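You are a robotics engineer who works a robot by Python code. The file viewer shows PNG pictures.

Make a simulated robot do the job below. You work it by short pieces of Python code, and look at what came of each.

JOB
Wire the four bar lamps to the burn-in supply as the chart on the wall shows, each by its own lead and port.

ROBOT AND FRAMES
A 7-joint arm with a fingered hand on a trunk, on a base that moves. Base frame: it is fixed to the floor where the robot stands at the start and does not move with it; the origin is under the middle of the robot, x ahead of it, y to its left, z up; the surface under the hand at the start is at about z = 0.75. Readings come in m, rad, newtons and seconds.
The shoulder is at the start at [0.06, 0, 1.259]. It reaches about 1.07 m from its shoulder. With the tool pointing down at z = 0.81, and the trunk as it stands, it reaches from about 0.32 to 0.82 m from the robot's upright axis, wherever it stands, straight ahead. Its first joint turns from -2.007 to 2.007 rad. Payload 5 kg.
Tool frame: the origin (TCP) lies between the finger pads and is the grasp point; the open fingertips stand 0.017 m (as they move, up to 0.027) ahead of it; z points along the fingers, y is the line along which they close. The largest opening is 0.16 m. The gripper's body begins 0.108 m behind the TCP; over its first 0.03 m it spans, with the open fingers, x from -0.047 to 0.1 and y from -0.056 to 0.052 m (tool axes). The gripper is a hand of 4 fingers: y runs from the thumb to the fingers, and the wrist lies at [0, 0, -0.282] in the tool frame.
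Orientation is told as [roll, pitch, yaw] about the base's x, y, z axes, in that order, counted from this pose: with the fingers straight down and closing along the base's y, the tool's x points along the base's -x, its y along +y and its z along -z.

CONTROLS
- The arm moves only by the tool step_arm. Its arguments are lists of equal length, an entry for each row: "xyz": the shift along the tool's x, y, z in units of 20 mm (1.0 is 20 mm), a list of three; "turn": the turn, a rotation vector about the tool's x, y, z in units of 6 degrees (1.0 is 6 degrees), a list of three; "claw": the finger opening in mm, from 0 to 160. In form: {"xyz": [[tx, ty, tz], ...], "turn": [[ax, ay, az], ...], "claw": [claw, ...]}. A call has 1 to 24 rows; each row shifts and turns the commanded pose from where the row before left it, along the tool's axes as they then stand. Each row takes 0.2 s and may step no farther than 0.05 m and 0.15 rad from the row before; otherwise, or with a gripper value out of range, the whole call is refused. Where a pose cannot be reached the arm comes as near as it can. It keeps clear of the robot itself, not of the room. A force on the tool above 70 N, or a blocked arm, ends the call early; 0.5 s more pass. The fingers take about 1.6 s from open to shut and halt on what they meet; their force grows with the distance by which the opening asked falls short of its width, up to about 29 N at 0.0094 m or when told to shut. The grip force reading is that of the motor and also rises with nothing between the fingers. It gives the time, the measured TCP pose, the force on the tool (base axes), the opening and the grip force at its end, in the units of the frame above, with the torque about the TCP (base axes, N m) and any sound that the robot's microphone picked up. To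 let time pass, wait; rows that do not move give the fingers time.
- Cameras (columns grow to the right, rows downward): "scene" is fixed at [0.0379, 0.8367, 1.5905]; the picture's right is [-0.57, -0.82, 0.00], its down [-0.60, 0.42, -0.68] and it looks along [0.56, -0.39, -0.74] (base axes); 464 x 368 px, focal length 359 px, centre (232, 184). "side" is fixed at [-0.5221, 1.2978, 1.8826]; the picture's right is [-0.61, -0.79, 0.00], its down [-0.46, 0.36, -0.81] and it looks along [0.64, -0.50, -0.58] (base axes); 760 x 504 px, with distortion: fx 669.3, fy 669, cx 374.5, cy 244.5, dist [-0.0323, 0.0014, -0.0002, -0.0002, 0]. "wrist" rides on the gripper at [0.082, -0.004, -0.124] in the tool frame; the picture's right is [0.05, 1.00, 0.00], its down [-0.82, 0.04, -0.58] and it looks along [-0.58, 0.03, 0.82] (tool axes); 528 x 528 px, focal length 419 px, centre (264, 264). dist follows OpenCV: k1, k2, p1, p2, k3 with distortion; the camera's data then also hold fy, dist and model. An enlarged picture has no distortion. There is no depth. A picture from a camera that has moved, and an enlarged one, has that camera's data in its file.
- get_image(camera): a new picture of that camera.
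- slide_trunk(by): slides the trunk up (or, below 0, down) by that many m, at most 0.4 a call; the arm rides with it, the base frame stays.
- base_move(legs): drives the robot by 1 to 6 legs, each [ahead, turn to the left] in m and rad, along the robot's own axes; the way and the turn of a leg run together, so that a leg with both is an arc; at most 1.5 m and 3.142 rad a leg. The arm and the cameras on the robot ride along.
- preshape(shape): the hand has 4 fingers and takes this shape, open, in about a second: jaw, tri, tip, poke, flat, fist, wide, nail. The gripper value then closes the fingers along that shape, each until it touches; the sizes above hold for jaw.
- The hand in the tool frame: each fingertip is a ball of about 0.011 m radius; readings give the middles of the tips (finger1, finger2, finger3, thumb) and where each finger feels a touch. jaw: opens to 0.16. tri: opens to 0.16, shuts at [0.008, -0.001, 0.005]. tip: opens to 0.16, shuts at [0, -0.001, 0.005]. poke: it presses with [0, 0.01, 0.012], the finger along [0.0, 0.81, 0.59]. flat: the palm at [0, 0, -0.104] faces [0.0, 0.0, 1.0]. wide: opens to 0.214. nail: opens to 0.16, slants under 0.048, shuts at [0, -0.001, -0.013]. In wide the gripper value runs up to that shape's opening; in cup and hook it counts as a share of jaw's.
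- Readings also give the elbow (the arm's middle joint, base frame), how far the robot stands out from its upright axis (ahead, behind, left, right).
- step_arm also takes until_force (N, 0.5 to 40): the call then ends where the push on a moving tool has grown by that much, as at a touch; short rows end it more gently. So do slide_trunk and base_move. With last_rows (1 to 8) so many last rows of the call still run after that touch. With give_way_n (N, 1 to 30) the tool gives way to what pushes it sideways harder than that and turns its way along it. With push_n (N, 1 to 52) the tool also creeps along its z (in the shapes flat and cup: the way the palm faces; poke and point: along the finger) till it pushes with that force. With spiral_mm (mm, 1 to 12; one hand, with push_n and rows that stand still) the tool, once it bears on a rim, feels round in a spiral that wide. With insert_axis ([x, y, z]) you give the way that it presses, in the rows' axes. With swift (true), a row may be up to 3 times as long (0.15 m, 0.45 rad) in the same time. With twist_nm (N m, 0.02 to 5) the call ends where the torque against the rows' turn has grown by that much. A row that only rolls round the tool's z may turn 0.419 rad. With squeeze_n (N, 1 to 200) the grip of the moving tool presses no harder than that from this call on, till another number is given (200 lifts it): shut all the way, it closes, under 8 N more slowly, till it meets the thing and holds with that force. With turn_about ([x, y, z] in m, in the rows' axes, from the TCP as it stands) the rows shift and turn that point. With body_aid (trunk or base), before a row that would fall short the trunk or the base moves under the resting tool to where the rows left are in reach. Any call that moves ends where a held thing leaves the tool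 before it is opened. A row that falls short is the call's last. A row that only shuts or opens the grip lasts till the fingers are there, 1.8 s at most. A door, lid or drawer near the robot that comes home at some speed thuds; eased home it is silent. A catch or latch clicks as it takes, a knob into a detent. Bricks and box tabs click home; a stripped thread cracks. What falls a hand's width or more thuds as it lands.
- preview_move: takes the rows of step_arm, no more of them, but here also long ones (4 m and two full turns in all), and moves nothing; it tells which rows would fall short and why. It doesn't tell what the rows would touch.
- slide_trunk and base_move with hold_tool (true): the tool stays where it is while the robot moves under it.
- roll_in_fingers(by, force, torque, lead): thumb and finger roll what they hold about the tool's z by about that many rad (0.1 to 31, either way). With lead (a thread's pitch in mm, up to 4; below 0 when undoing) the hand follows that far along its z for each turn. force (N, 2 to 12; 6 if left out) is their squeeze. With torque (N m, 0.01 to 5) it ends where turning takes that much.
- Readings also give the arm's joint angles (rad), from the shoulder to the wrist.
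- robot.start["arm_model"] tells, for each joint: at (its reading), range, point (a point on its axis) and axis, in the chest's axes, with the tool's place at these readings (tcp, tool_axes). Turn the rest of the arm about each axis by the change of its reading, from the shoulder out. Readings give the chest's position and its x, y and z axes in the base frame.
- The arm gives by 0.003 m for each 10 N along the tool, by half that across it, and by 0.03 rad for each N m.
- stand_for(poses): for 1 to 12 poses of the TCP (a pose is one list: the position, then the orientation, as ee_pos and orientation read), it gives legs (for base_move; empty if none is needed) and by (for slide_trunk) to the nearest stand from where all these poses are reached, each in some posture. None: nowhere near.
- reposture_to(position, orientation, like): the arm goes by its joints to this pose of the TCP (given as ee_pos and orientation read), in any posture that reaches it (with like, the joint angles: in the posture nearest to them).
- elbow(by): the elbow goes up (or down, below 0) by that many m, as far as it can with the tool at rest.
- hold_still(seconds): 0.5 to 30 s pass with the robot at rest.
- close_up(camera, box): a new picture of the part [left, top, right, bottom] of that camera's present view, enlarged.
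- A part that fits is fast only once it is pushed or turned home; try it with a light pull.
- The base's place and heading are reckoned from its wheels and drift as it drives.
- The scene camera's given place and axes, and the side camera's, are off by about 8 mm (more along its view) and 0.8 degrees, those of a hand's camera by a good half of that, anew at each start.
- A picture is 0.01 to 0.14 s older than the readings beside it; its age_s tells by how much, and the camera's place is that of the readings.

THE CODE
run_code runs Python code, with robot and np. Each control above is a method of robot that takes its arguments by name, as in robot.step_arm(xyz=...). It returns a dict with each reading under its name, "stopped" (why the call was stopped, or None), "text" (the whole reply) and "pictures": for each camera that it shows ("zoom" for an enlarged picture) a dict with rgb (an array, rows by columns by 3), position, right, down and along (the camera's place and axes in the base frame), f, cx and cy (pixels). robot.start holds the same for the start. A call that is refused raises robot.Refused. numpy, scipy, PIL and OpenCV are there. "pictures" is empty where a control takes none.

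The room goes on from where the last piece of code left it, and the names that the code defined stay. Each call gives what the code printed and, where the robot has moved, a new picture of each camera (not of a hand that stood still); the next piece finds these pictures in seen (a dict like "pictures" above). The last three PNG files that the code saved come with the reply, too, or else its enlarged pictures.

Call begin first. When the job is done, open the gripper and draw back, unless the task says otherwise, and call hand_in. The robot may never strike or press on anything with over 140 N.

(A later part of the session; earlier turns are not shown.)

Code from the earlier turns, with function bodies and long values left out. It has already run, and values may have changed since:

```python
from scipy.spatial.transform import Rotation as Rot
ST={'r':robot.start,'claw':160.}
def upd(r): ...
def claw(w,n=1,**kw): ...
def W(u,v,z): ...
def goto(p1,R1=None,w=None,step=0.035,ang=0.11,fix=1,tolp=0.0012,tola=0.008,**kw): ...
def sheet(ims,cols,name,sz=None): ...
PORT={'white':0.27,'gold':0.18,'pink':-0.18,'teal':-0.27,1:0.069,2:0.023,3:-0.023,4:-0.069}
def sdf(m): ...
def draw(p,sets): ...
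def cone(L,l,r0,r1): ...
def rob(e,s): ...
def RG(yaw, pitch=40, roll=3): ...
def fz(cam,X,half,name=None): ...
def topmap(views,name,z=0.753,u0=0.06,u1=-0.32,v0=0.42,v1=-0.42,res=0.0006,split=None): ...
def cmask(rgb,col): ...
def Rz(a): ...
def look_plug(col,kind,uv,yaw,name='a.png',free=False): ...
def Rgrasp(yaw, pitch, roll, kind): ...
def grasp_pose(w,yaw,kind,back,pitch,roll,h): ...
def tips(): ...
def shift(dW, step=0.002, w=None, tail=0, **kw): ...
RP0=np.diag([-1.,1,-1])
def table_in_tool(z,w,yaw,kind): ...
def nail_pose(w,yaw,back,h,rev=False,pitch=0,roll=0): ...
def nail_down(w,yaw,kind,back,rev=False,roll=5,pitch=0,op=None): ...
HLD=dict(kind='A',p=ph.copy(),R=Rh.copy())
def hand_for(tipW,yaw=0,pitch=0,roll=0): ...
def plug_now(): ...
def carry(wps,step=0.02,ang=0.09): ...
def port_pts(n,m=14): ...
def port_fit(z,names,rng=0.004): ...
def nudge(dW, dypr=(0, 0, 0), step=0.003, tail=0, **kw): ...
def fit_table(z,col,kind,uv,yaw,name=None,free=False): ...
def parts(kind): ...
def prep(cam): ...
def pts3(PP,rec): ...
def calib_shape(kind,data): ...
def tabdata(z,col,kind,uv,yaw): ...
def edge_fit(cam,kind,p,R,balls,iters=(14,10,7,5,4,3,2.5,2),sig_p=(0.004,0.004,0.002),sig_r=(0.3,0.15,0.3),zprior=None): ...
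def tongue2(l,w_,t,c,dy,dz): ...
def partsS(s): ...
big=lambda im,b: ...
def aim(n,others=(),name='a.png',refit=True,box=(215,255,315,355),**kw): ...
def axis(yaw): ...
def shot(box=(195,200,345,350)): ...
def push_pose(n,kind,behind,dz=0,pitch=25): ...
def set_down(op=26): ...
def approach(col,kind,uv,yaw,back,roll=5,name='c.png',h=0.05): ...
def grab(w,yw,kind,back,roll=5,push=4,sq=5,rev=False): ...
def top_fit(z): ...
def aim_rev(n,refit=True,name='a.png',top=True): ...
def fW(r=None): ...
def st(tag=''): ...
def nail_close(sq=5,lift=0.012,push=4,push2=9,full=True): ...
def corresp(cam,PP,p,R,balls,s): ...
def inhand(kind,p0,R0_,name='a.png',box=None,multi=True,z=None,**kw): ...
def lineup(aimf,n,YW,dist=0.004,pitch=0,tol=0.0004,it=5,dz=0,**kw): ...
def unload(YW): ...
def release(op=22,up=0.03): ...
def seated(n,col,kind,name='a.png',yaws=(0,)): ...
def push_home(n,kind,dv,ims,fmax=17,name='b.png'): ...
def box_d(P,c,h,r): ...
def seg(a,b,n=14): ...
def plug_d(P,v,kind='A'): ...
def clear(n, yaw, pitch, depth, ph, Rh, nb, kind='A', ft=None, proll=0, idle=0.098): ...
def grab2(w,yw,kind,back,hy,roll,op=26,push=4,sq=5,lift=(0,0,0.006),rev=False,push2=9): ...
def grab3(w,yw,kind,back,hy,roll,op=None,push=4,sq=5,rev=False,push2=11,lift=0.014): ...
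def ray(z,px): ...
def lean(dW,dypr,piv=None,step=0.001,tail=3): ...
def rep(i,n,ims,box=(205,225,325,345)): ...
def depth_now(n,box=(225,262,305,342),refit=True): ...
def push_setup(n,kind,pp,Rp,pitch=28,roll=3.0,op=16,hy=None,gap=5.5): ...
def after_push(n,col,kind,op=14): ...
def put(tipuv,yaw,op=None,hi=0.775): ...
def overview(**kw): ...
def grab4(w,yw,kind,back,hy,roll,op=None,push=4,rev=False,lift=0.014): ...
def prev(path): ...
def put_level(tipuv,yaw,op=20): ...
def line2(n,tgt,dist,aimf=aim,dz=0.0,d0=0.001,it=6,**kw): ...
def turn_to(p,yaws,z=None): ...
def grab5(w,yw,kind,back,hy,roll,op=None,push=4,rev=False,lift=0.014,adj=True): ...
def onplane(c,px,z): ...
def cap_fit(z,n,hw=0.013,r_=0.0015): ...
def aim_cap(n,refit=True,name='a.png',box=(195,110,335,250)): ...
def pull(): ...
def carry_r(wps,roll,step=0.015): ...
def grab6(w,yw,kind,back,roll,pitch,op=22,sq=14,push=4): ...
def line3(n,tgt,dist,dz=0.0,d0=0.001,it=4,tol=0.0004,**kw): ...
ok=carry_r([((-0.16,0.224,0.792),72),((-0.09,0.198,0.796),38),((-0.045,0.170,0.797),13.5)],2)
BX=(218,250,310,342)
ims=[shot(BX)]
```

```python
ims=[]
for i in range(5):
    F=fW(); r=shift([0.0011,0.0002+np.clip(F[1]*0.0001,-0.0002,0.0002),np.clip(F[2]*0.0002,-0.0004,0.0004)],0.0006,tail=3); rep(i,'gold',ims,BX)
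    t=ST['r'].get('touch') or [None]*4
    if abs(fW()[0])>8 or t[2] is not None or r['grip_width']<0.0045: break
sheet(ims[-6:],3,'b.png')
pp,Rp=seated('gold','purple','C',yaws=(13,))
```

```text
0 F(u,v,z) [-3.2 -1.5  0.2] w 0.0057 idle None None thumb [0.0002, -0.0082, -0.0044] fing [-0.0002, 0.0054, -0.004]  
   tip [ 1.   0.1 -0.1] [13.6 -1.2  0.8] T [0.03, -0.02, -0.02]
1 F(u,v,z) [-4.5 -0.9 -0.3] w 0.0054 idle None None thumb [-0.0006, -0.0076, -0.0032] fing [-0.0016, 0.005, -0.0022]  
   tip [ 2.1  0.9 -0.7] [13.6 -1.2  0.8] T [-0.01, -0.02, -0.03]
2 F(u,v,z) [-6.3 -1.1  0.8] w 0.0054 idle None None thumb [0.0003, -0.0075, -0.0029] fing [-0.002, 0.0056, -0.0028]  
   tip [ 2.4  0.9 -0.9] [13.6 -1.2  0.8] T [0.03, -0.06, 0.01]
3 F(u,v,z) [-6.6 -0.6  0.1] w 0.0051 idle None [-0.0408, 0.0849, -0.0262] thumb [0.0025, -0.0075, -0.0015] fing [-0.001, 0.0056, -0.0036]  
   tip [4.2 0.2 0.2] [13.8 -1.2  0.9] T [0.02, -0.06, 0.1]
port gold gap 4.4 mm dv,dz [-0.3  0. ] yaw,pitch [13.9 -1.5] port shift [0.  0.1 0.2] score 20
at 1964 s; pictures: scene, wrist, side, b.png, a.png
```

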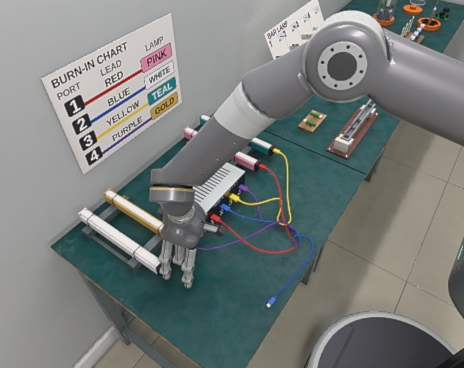

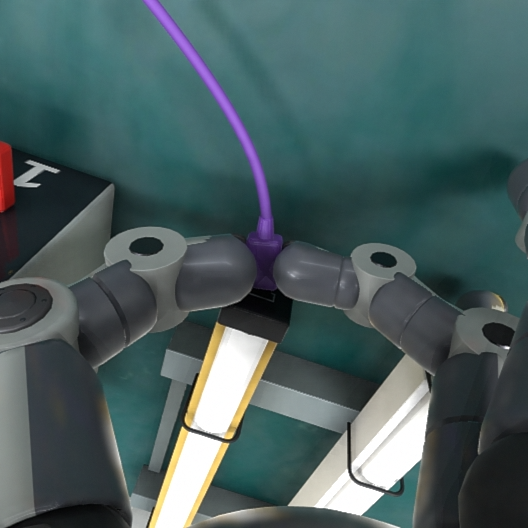

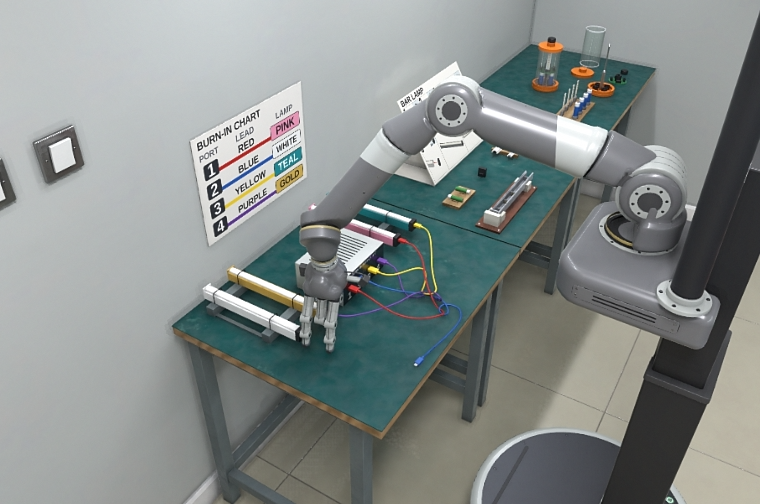

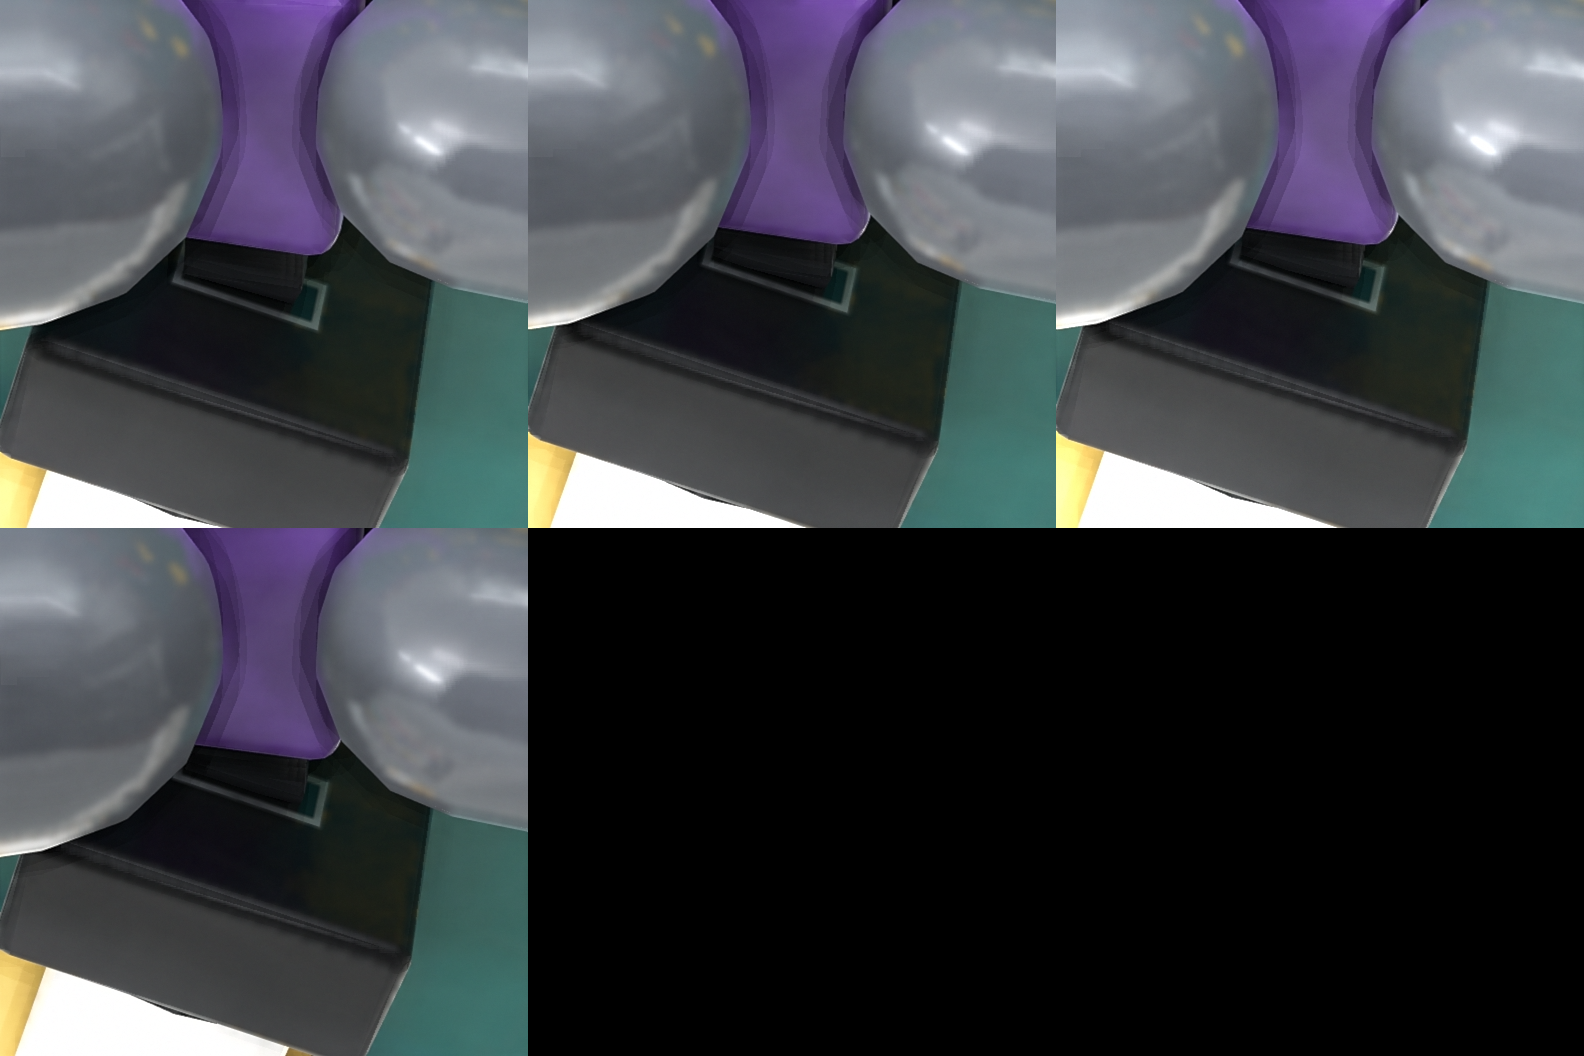

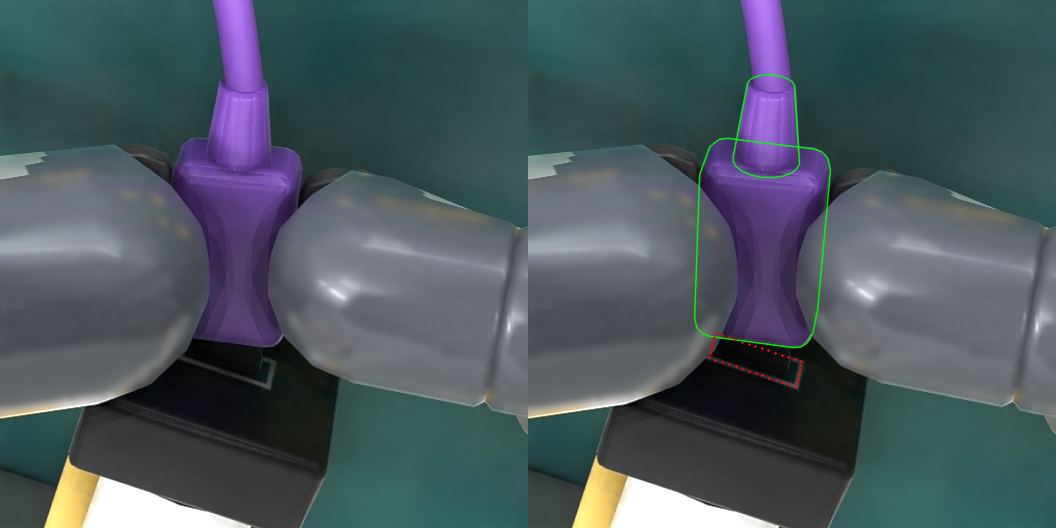

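```python
HLD['p']=np.array([-0.0148,-0.0015,-0.0027]); ims=[]
r=lean([-0.0004,0,0],(0.8,0,0)); rep('yaw',"gold",ims,BX)
for sq in (19,23):
    r=claw(0,4,squeeze_n=sq); rep('sq %d gf %.0f'%(sq,r['gripper_force']),'gold',ims,BX)
    if r['grip_width']<0.003: break
sheet(ims,3,'b.png')
pp,Rp=seated('gold','purple','C',yaws=(14,))
```

```text
yaw F(u,v,z) [-4.1  0.1 -0.5] w 0.005 idle None None thumb [0.0008, -0.008, -0.0022] fing [-0.0013, 0.005, -0.0026]  
   tip [ 2.4 -0.3  0.1] [14.4 -0.6  0.8] T [0.02, 0.01, 0.01]
sq 19 gf 18 F(u,v,z) [-4.   0.  -0.2] w 0.0038 idle None None thumb [0.0022, -0.0078, -0.0018] fing [-0.0012, 0.0048, -0.0021]  
   tip [1.7 1.5 0.8] [14.4 -0.8  0.8] T [-0.06, -0.04, 0.02]
sq 23 gf 23 F(u,v,z) [-4.4 -0.   0.4] w 0.0033 idle None None thumb [0.0016, -0.0079, -0.0027] fing [-0.0004, 0.0048, -0.0026]  
   tip [1.7 1.5 0.8] [14.4 -0.8  0.8] T [-0.01, -0.03, -0.01]
port gold gap 4.3 mm dv,dz [-0.2  0. ] yaw,pitch [14.6 -1.7] port shift [0.1 0.1 0.6] score 18
at 1967 s; pictures: scene, wrist, side, b.png, a.png
```

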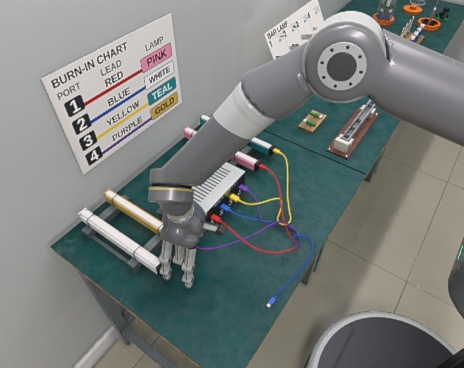

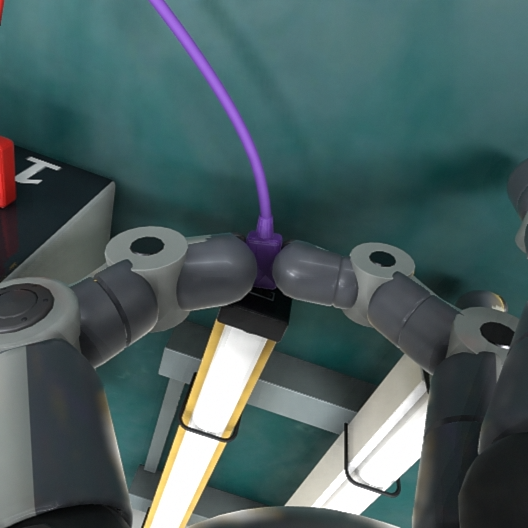

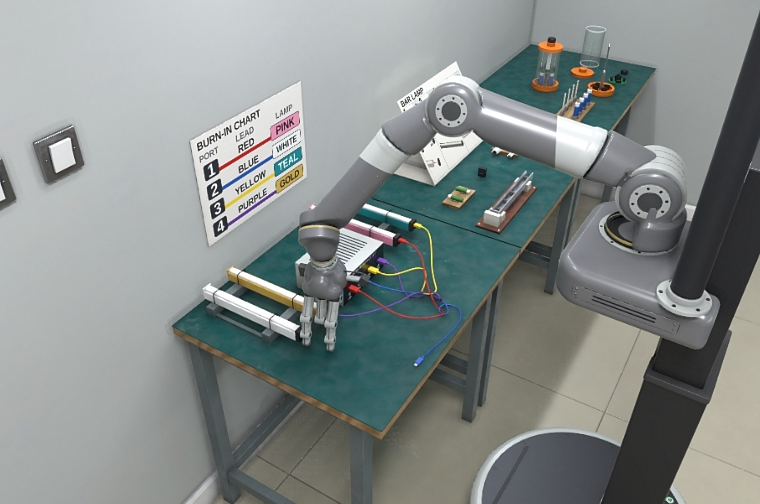

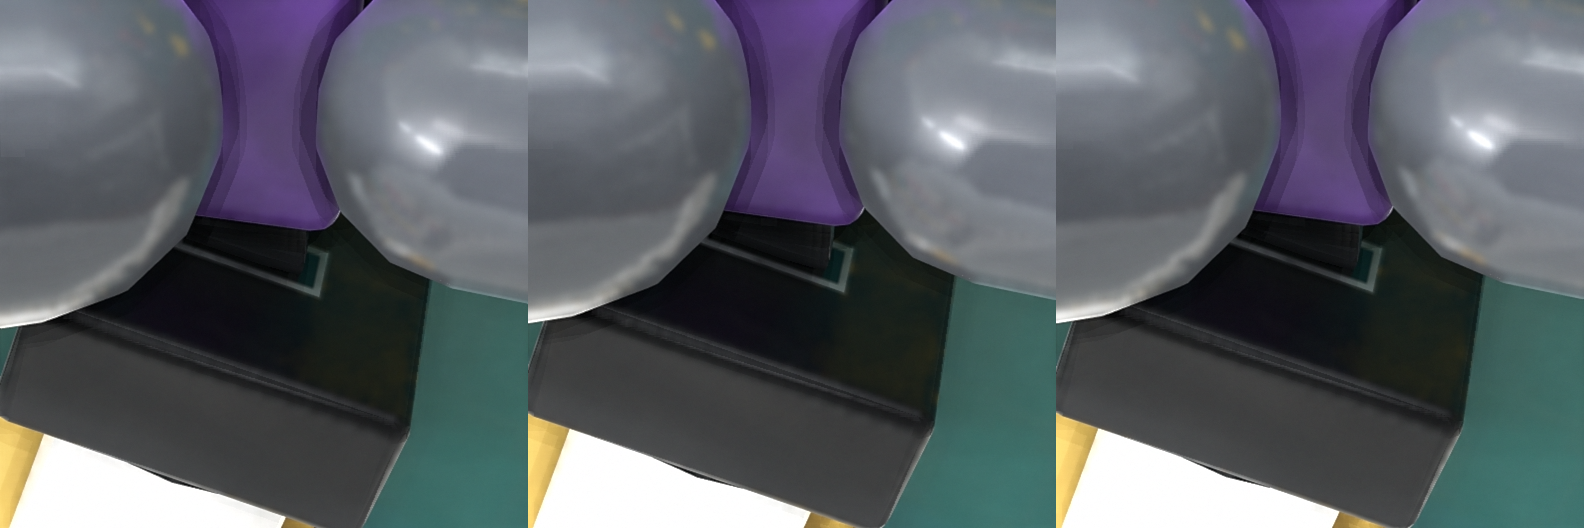

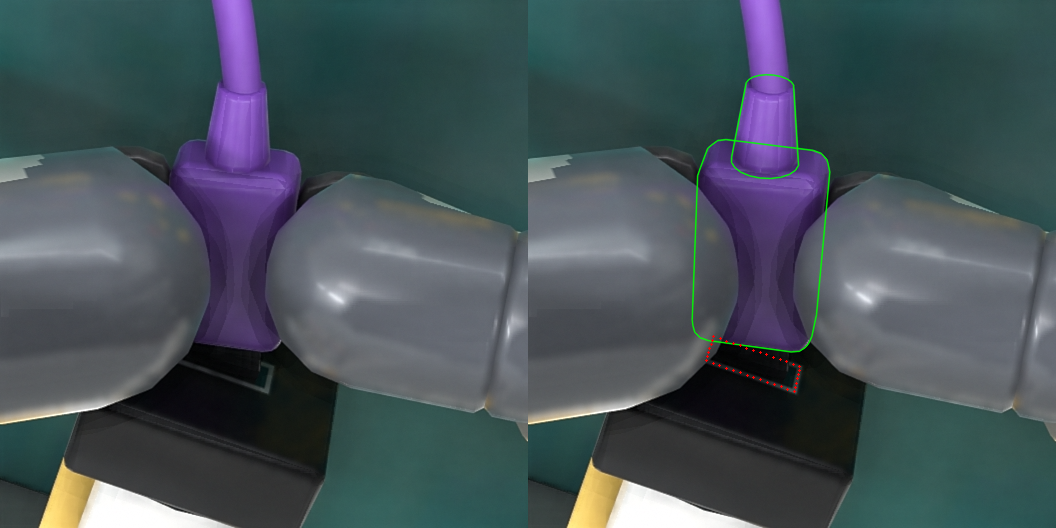

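```python
ims=[]
for i in range(4):
    F=fW(); t=ST['r'].get('touch') or [None]*4
    r=lean([0.001,0.0004,np.clip(F[2]*0.0002,-0.0004,0.0004)],(0.6 if t[2] is not None else 0.15,0,0)); rep(i,'gold',ims,BX)
    if abs(fW()[0])>9.5 or r['grip_width']<0.0022: break
sheet(ims,4,'b.png',sz=400)
pp,Rp=seated('gold','purple','C',yaws=(14,))
```

```text
0 F(u,v,z) [-8.2 -0.5  0.4] w 0.0034 idle None [-0.0408, 0.0841, -0.0264] thumb [0.0011, -0.0077, -0.0025] fing [-0.0016, 0.004, -0.0023]  
   tip [2.1 1.7 0.9] [14.5 -0.5  0.8] T [0.03, -0.02, 0.05]
1 F(u,v,z) [-8.5 -2.2  1.2] w 0.0035 idle None None thumb [0.0008, -0.008, -0.0024] fing [0.0002, 0.0051, -0.0019]  
   tip [4.  1.7 1.2] [15.3 -0.9  0.9] T [0.05, -0.04, 0.0]
2 F(u,v,z) [-9.2 -1.2  2. ] w 0.0035 idle None None thumb [0.0008, -0.0079, -0.0021] fing [-0.0005, 0.0053, -0.0024]  
   tip [4.2 1.7 1.1] [15.4 -0.9  0.9] T [0.01, -0.03, 0.03]
3 F(u,v,z) [-9.3 -2.6  0.3] w 0.0034 idle None None thumb [0.0009, -0.0076, -0.0023] fing [-0.0001, 0.0052, -0.0019]  
   tip [4.5 2.  1.3] [15.3 -0.8  0.9] T [0.02, -0.03, 0.0]
port gold gap 3.2 mm dv,dz [-0.2 -0. ] yaw,pitch [15.1 -0.3] port shift [-0.3  0.4  1.8] score 17
at 1972 s; pictures: scene, wrist, side, b.png, a.png
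```

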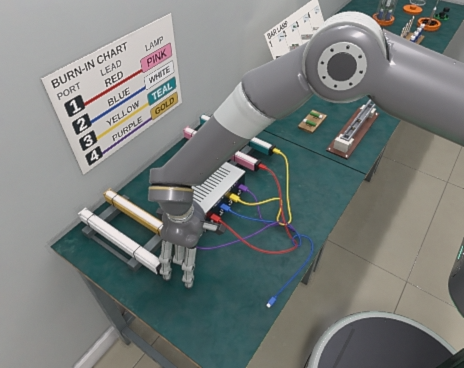

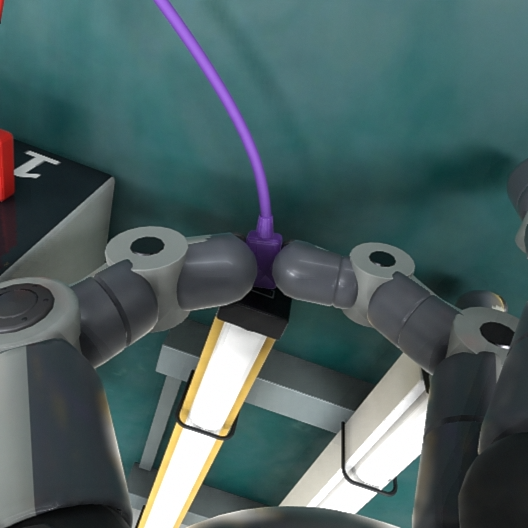

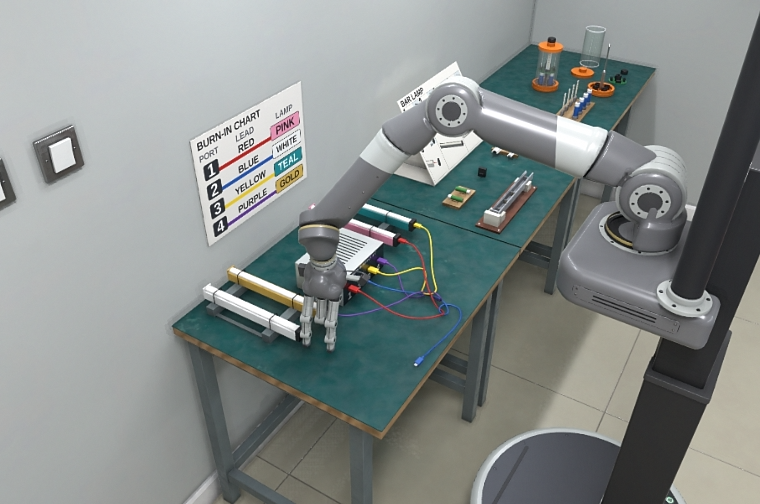

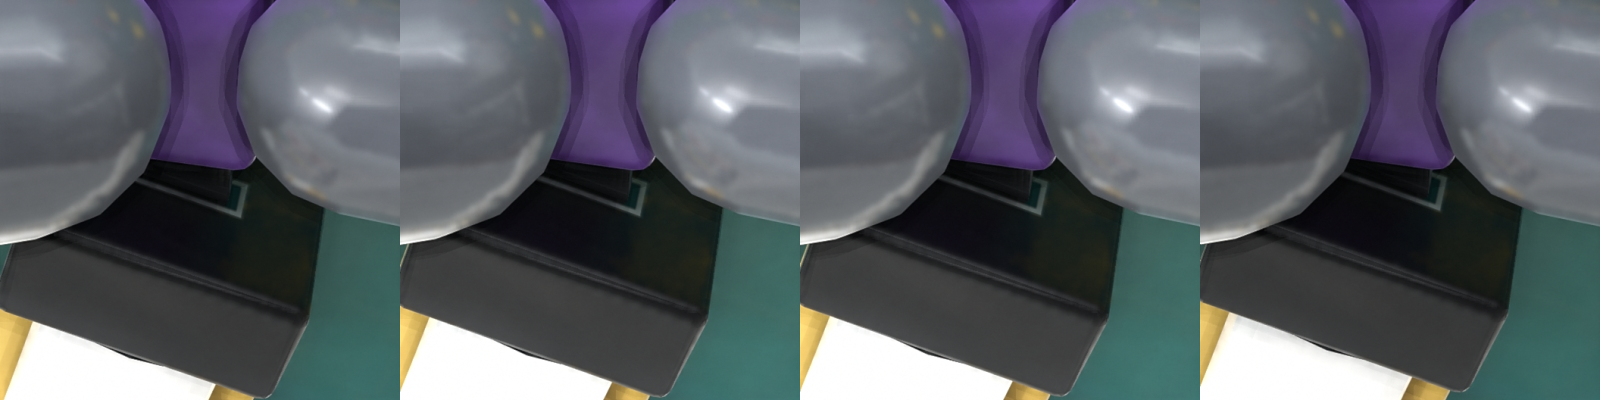

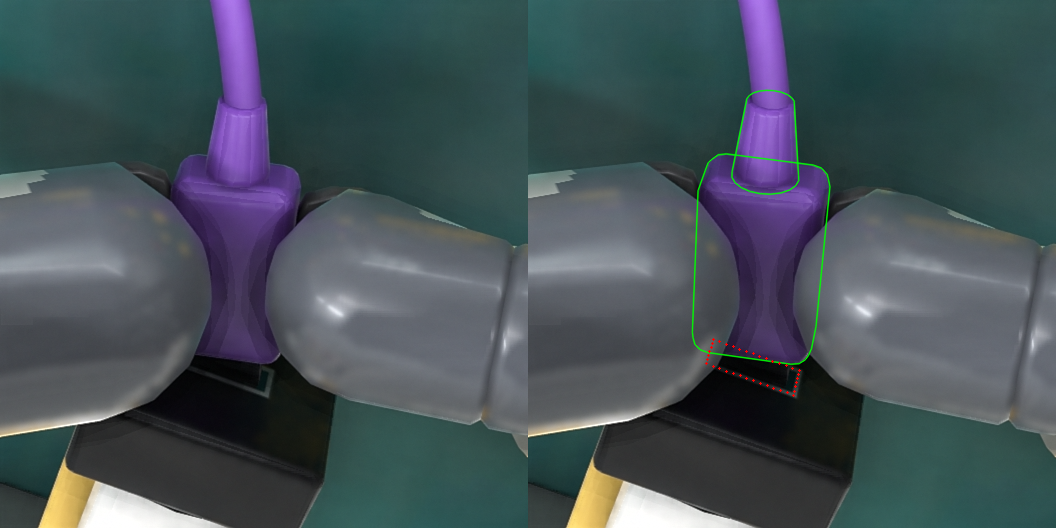

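```python
ims=[]
for i in range(2):
    r=lean([0.0009,0.0003,0.0],(0.15,0,0)); rep(i,'gold',ims,BX)
    if abs(fW()[0])>10.5 or r['grip_width']<0.0022: break
pp,Rp=seated('gold','purple','C',name='c.png',yaws=(14,))
for i in range(4):
    F=fW()
    if np.linalg.norm(F)<3.3: break
    r=shift(np.clip(F*0.00025,-0.002,0.002),0.0008,tail=3); st('unload')
r=claw(8.5,3); st('open8'); ims.append(shot(BX))
r=claw(13,3); st('open13'); ims.append(shot(BX))
sheet(ims,4,'b.png',sz=400)
pp,Rp=seated('gold','purple','C',yaws=(14,8,20))
```

```text
0 F(u,v,z) [-8.8 -3.1  0.3] w 0.0029 idle None [-0.0407, 0.0835, -0.0259] thumb [0.0002, -0.0079, -0.0019] fing [-0.0001, 0.0052, -0.0017]  
   tip [4.6 1.9 0.5] [15.5 -0.7  0.8] T [0.0, -0.06, 0.02]
1 F(u,v,z) [-11.2  -2.8   2.1] w 0.003 idle None [-0.0401, 0.084, -0.0249] thumb [-0.002, -0.0077, -0.0025] fing [-0.0003, 0.0048, -0.0019]  
   tip [5.2 1.2 0.6] [16.  -0.9  1.1] T [0.01, -0.09, 0.05]
port gold gap 1.9 mm dv,dz [-0.2  0. ] yaw,pitch [15.8 -1.9] port shift [ 0.2  0.1 -0.5] score 14
unload F(u,v,z) [-5.7 -0.4 -2.4] w 0.0029 idle None [-0.0407, 0.085, -0.0243] thumb [-0.002, -0.0089, -0.0024] fing [-0.0005, 0.0054, -0.0026]  
unload F(u,v,z) [-1.5 -0.1 -0.2] w 0.0029 idle None [-0.0408, 0.0841, -0.0247] thumb [-0.0018, -0.0071, -0.0019] fing [0.0003, 0.0049, -0.0019]  
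open8 F(u,v,z) [-1.  -0.3 -0.1] w 0.0097 idle None None thumb None fing None  
open13 F(u,v,z) [-0.3 -0.   0. ] w 0.0126 idle None None thumb None fing None  
port gold gap 1.9 mm dv,dz [-0.3  0. ] yaw,pitch [15.5 -1.3] port shift [ 0.1 -0.7 -0.3] score 17
at 1979 s; pictures: scene, wrist, side, c.png, b.png, a.png
```

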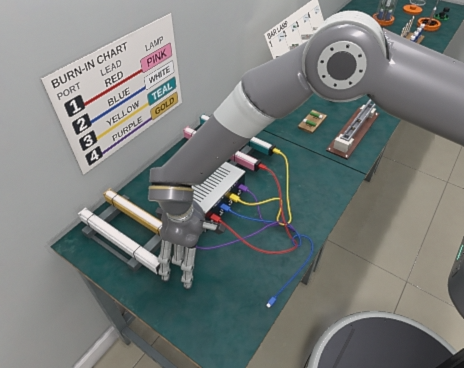

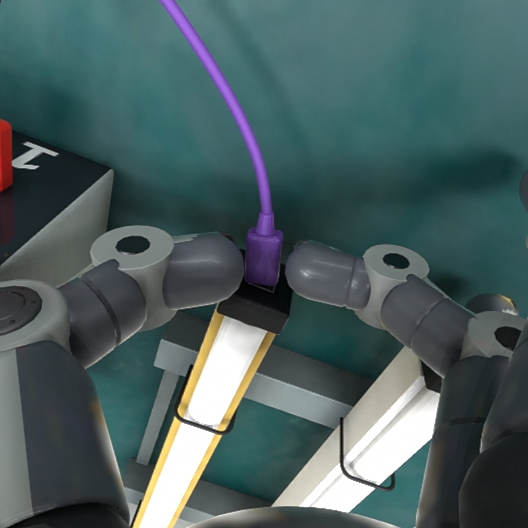

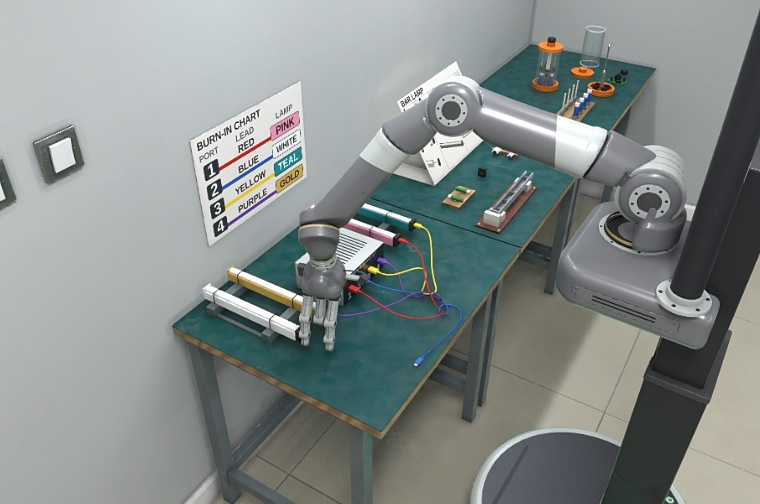

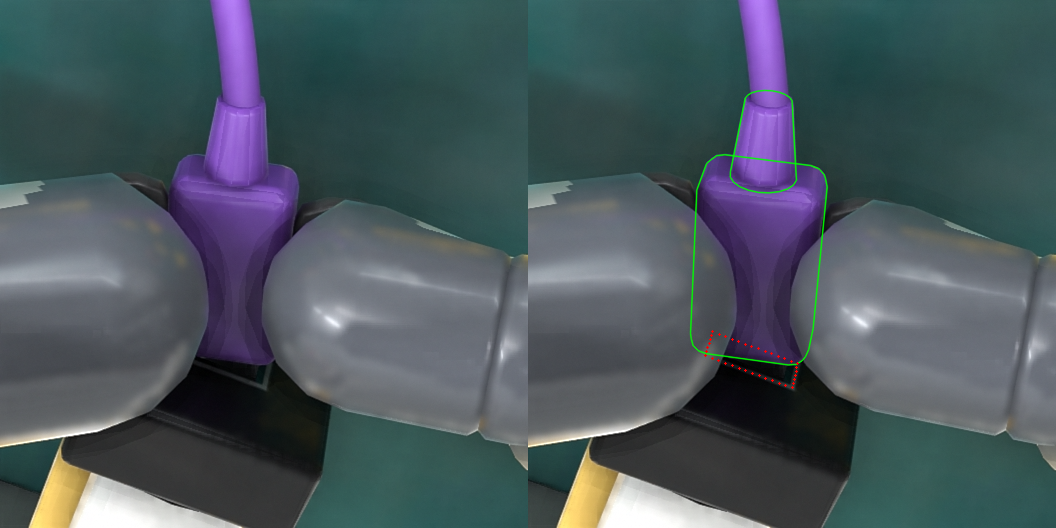

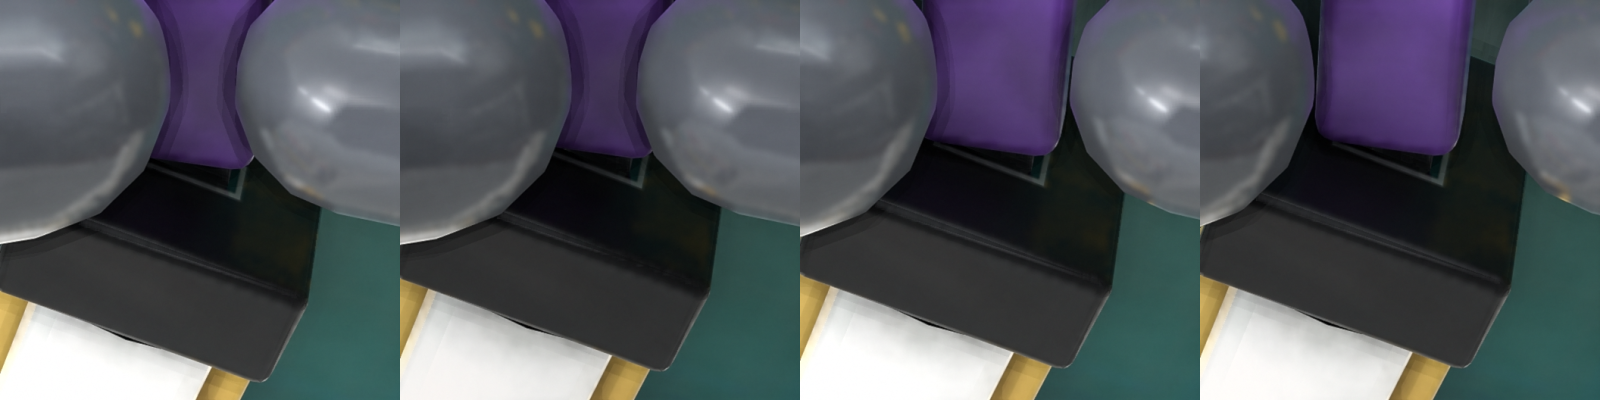

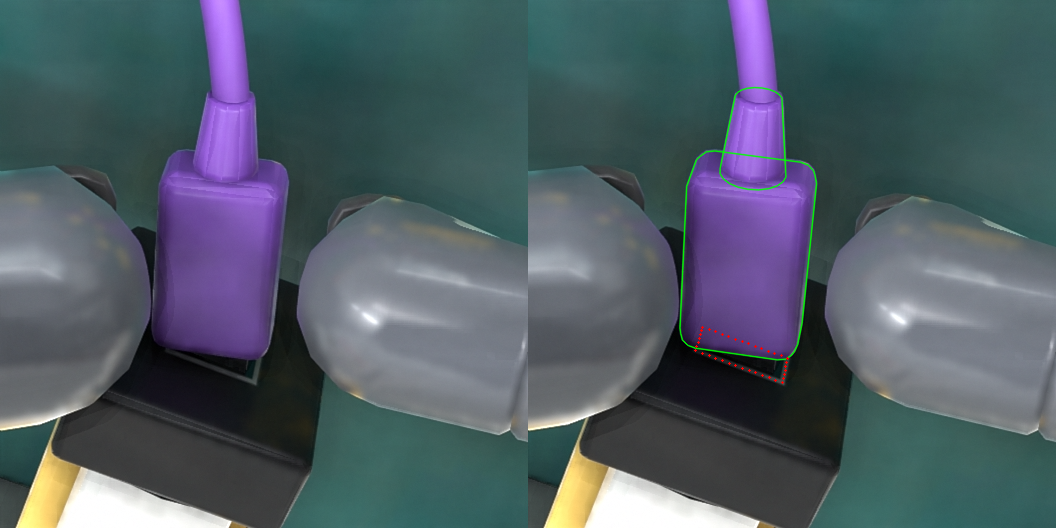

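```python
r=shift([-0.002,0,0.012],0.002); st('up1'); r=shift([-0.006,0,0.035],0.006); st('up2')
r=goto(W(-0.035,PORT['gold'],0.865),RG(0,-3,0),w=50,fix=0)
pp,Rp=seated('gold','purple','C',name='c.png',yaws=(15,9))
r=goto(W(-0.075,PORT['gold'],0.88),RG(5,15,0),fix=0)
upd(robot.preshape(shape='tip')); r=claw(40,1,squeeze_n=200)
ims,yaw=push_setup('gold','C',pp,Rp,28,1,op=13,hy=7)
if fW()[0]>-1.5:
    r=shift(0.005*axis(yaw),0.0007,until_force=3.5); st('touch2'); ims.append(shot((175,170,355,350)))
sheet(ims,3,'a.png')
```

```text
up1 F(u,v,z) [-0.2  0.3  0.1] w 0.0128 idle None None thumb None fing None  
up2 F(u,v,z) [-0.3 -1.1  0.8] w 0.0128 idle None None thumb None fing None  
port gold gap 2.0 mm dv,dz [-0.4  0. ] yaw,pitch [15.3 -0.5] port shift [ 0.3  1.2 -0.2] score 24
above F(u,v,z) [-0.1 -0.1 -0.5] w 0.0123 idle None None thumb None fing None  
down F(u,v,z) [ 0.2 -0.2  0.6] w 0.0124 idle None None thumb None fing None  
[[-0.0884  0.2868  0.7996]
 [-0.0381  0.1843  0.795 ]
 [-0.0364  0.2936  0.8281]
 [-0.0357  0.1495  0.7961]]
closed F(u,v,z) [-0.   0.6  0.4] w 0.0045 idle None None thumb None fing [-0.0061, 0.0042, 0.0101]  
touch F(u,v,z) [-2.4  1.6  0.1] w 0.0029 idle None None thumb None fing [-0.0049, 0.0062, 0.0098] stop
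at 1999 s; pictures: scene, wrist, side, c.png, a.png
```

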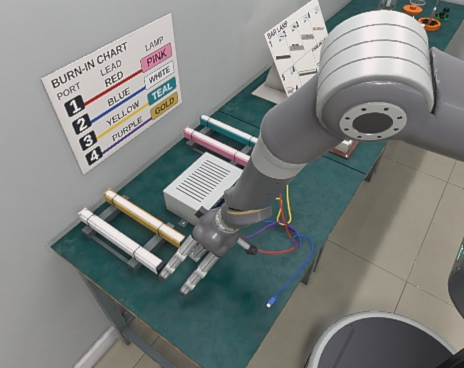

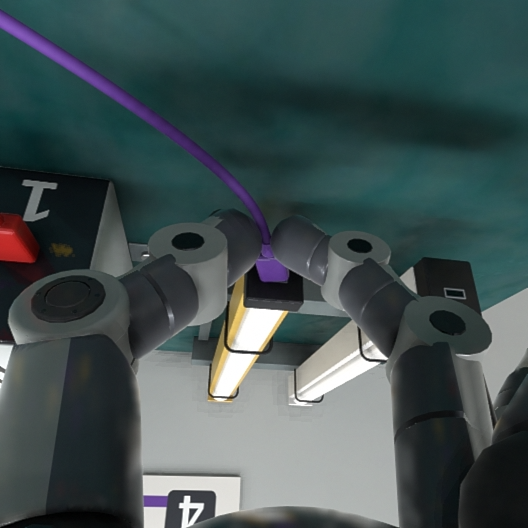

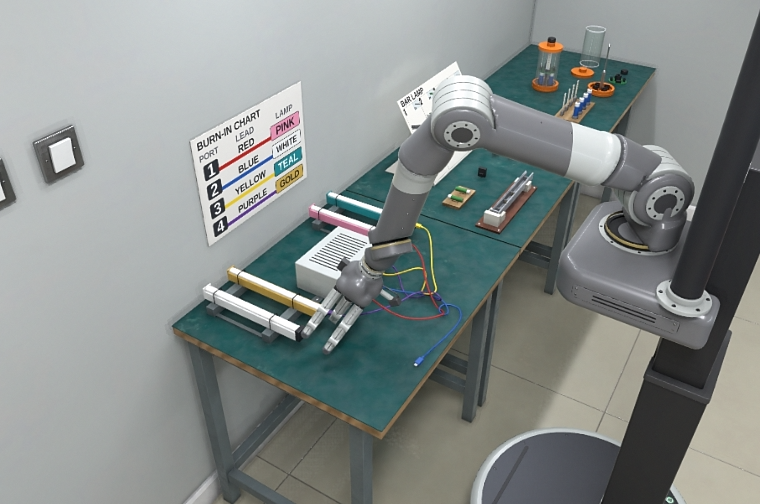

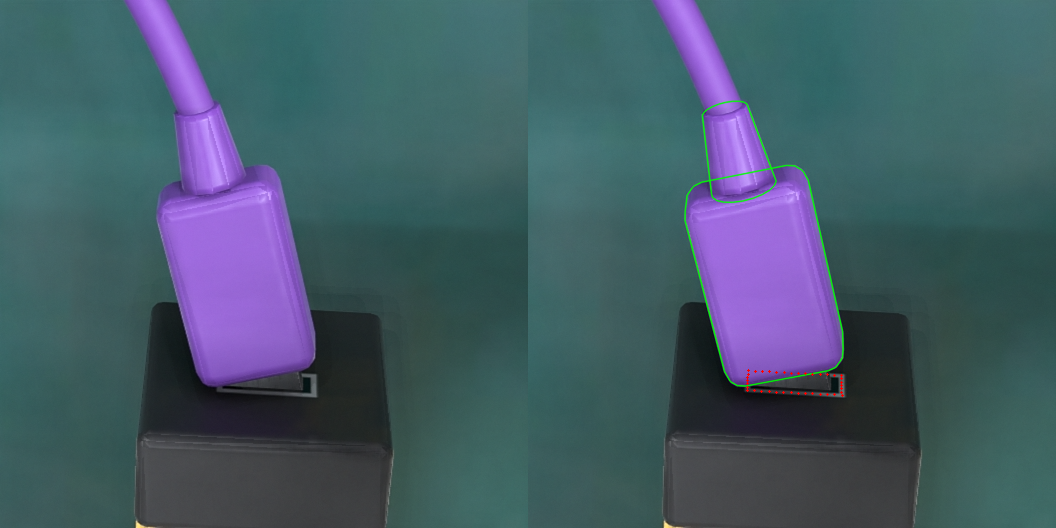

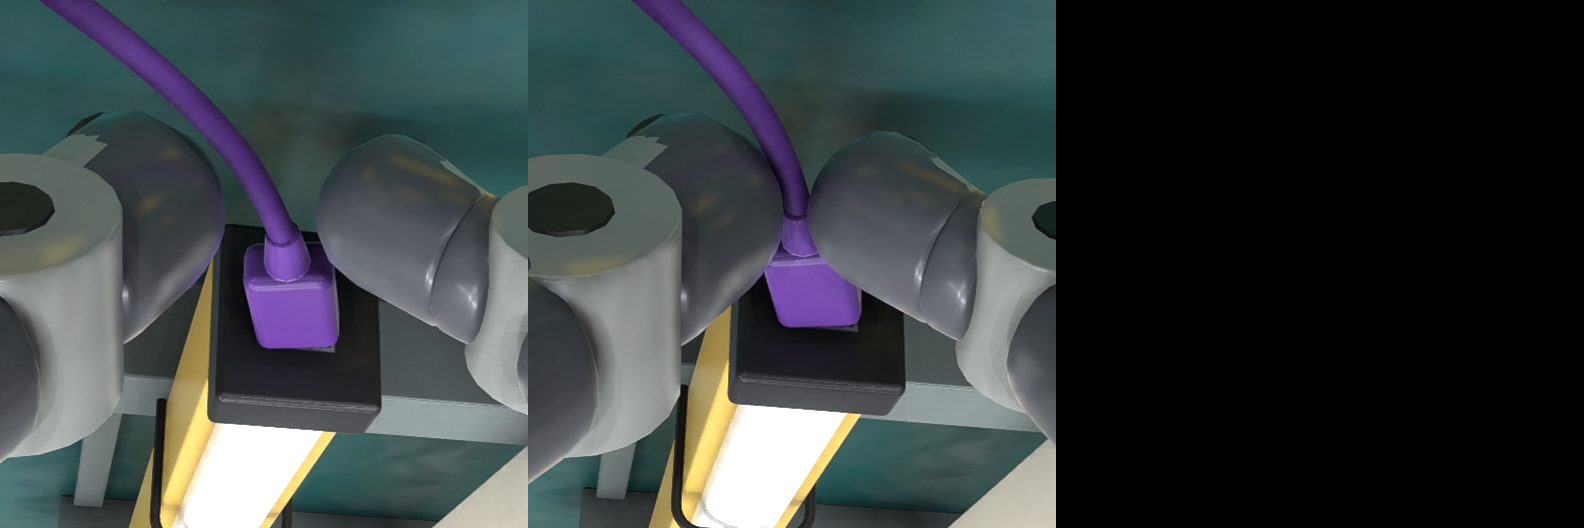

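```python
def pinch_v():
    T=tips(); return (T[1,1]-0.011+T[3,1]+0.013)/2
print(tips(),pinch_v()); dv=0.1797-pinch_v(); print(dv)
for i in range(2):
    r=shift([0.0008,0.003,0],0.0007,tail=2); st('sw'); ims.append(shot((175,170,355,350))); print(pinch_v())
dv=0.1797-pinch_v(); print(dv)
push_home('gold','C',dv,ims,fmax=14)
```

```text
[[-0.0827  0.2873  0.7995]
 [-0.0334  0.1821  0.7945]
 [-0.0305  0.2927  0.8275]
 [-0.0322  0.1559  0.7972]] 0.16999871532654934
0.00970128467345066
sw F(u,v,z) [-1.3 -0.9 -0.2] w 0.0027 idle None None thumb None fing [-0.0062, 0.0037, 0.0091]  
0.17188872899872532
sw F(u,v,z) [-2.1 -0.9  0.3] w 0.0027 idle None None thumb [-0.0043, -0.0058, 0.0079] fing [-0.0047, 0.0045, 0.0094]  
0.17517765694017157
0.004522343059828432
0 F(u,v,z) [-5.4 -1.7  0. ] w 0.0027 idle None None thumb [-0.0063, -0.0075, 0.0071] fing [-0.006, 0.0047, 0.0088]  
1 F(u,v,z) [-6.6 -2.9  0.2] w 0.0028 idle None None thumb [-0.0069, -0.0076, 0.0073] fing [-0.0051, 0.0043, 0.0095]  
2 F(u,v,z) [-8.4 -2.6  0.7] w 0.0029 idle None None thumb [-0.0059, -0.0081, 0.0074] fing [-0.005, 0.0054, 0.0087]  snap
3 F(u,v,z) [-10.   -1.7   0.6] w 0.0034 idle None None thumb [-0.0046, -0.0059, 0.0067] fing [-0.0048, 0.006, 0.0088]  
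4 F(u,v,z) [-10.8  -1.1   0.8] w 0.0041 idle None None thumb [-0.0047, -0.0061, 0.0072] fing [-0.0051, 0.007, 0.0088]  
5 F(u,v,z) [-12.1  -1.4   1.2] w 0.0042 idle None None thumb [-0.004, -0.0065, 0.006] fing [-0.0045, 0.0071, 0.0098]  
6 F(u,v,z) [-4.2 -0.2  0.2] w 0.0042 idle None None thumb [-0.0006, -0.006, 0.0062] fing [0.0014, 0.0067, 0.007]  
7 F(u,v,z) [-2.8 -0.7  0.8] w 0.0042 idle None None thumb [-0.0009, -0.0057, 0.0059] fing [0.0009, 0.0066, 0.0078]  
8 F(u,v,z) [-3.2 -0.4  1.6] w 0.0042 idle None None thumb [-0.0011, -0.0064, 0.0063] fing [0.0014, 0.0066, 0.0066]  
9 F(u,v,z) [-3.1 -0.5  0.9] w 0.0042 idle None None thumb [-0.0003, -0.0063, 0.0053] fing [0.0012, 0.0068, 0.0067]  
10 F(u,v,z) [-4.  -0.5  0.7] w 0.0042 idle None None thumb [-0.0019, -0.0076, 0.005] fing [0.0009, 0.0069, 0.0069]  
11 F(u,v,z) [-4.8 -0.1  0.9] w 0.0042 idle None None thumb [-0.0035, -0.0077, 0.0066] fing [0.0001, 0.007, 0.0068]  
snapped True
at 2017 s; pictures: scene, wrist, side, b.png
```

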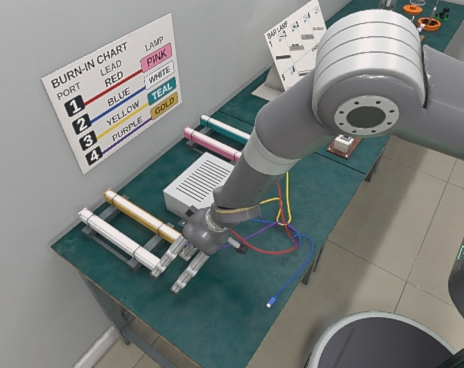

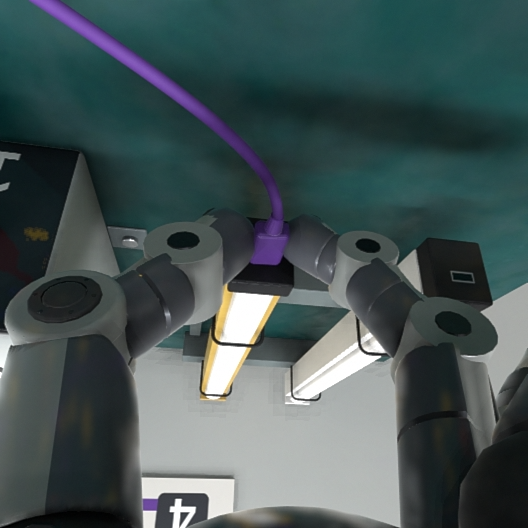

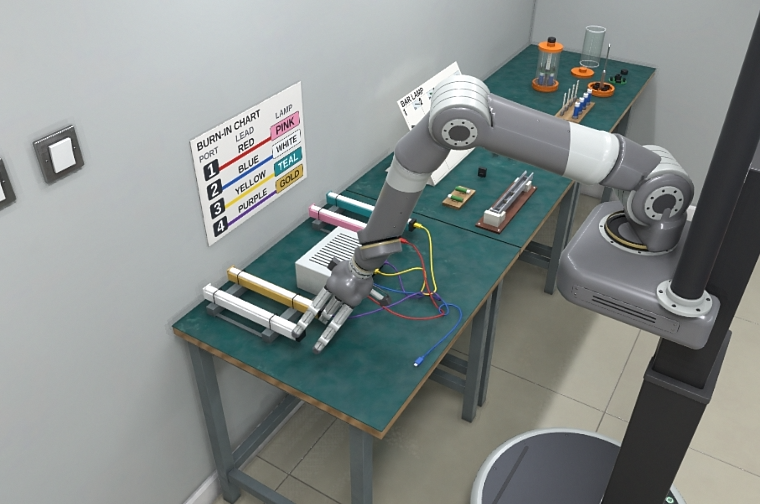

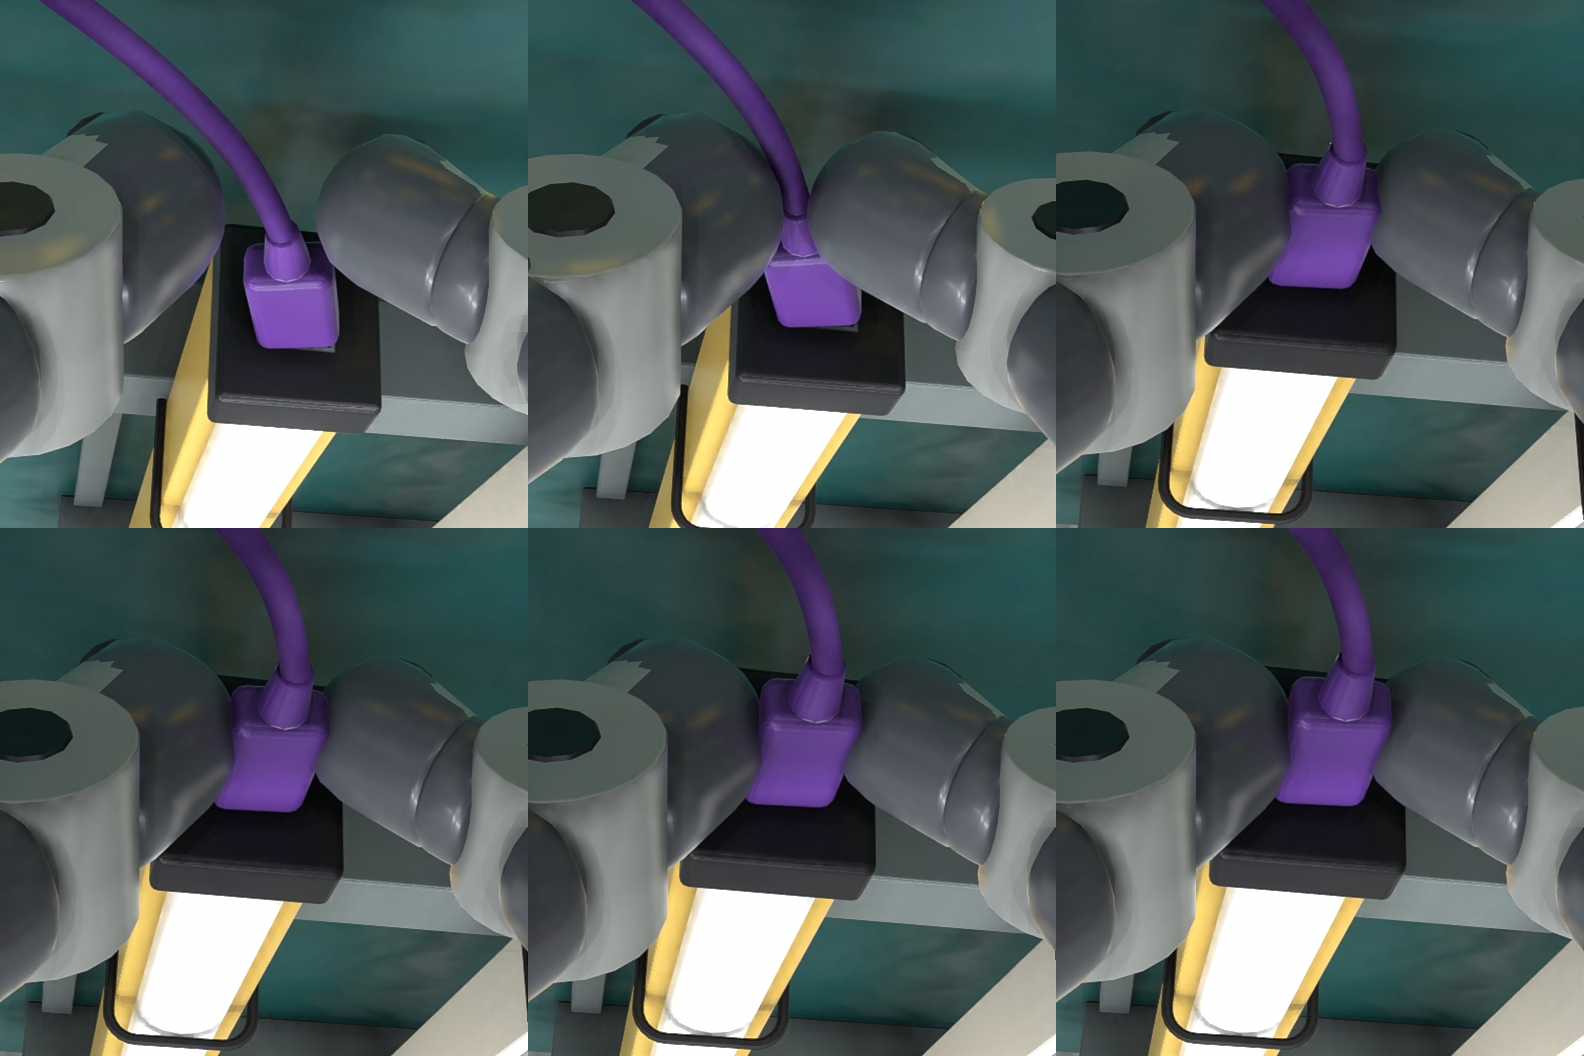

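```python
r=shift([-0.001,0,0],0.001,tail=1); r=claw(20,4); st('open')
r=shift([-0.006,0,0.012],0.002); st('up1'); r=shift([-0.006,0,0.025],0.005); st('up2')
r=goto(W(-0.035,PORT['gold'],0.865),RG(0,-3,0),w=60,fix=0)
pp,Rp=seated('gold','purple','C',name='a.png')
r=goto(W(-0.08,0.15,0.92),RG(0,0,0),fix=0)
upd(robot.preshape(shape='nail'))
overview()
```

```text
open F(u,v,z) [-0.3 -0.1  0.1] w 0.0195 idle None None thumb None fing None  
up1 F(u,v,z) [-0.4 -0.5  0.1] w 0.0195 idle None None thumb None fing None  
up2 F(u,v,z) [-0.4  0.3  0.3] w 0.0195 idle None None thumb None fing None  
port gold gap -2.5 mm dv,dz [-0.8 -0. ] yaw,pitch [ 2.3 -0.5] port shift [-0.   2.  -6.1] score 3
at 2033 s; pictures: scene, wrist, side, a.png, map.png
```

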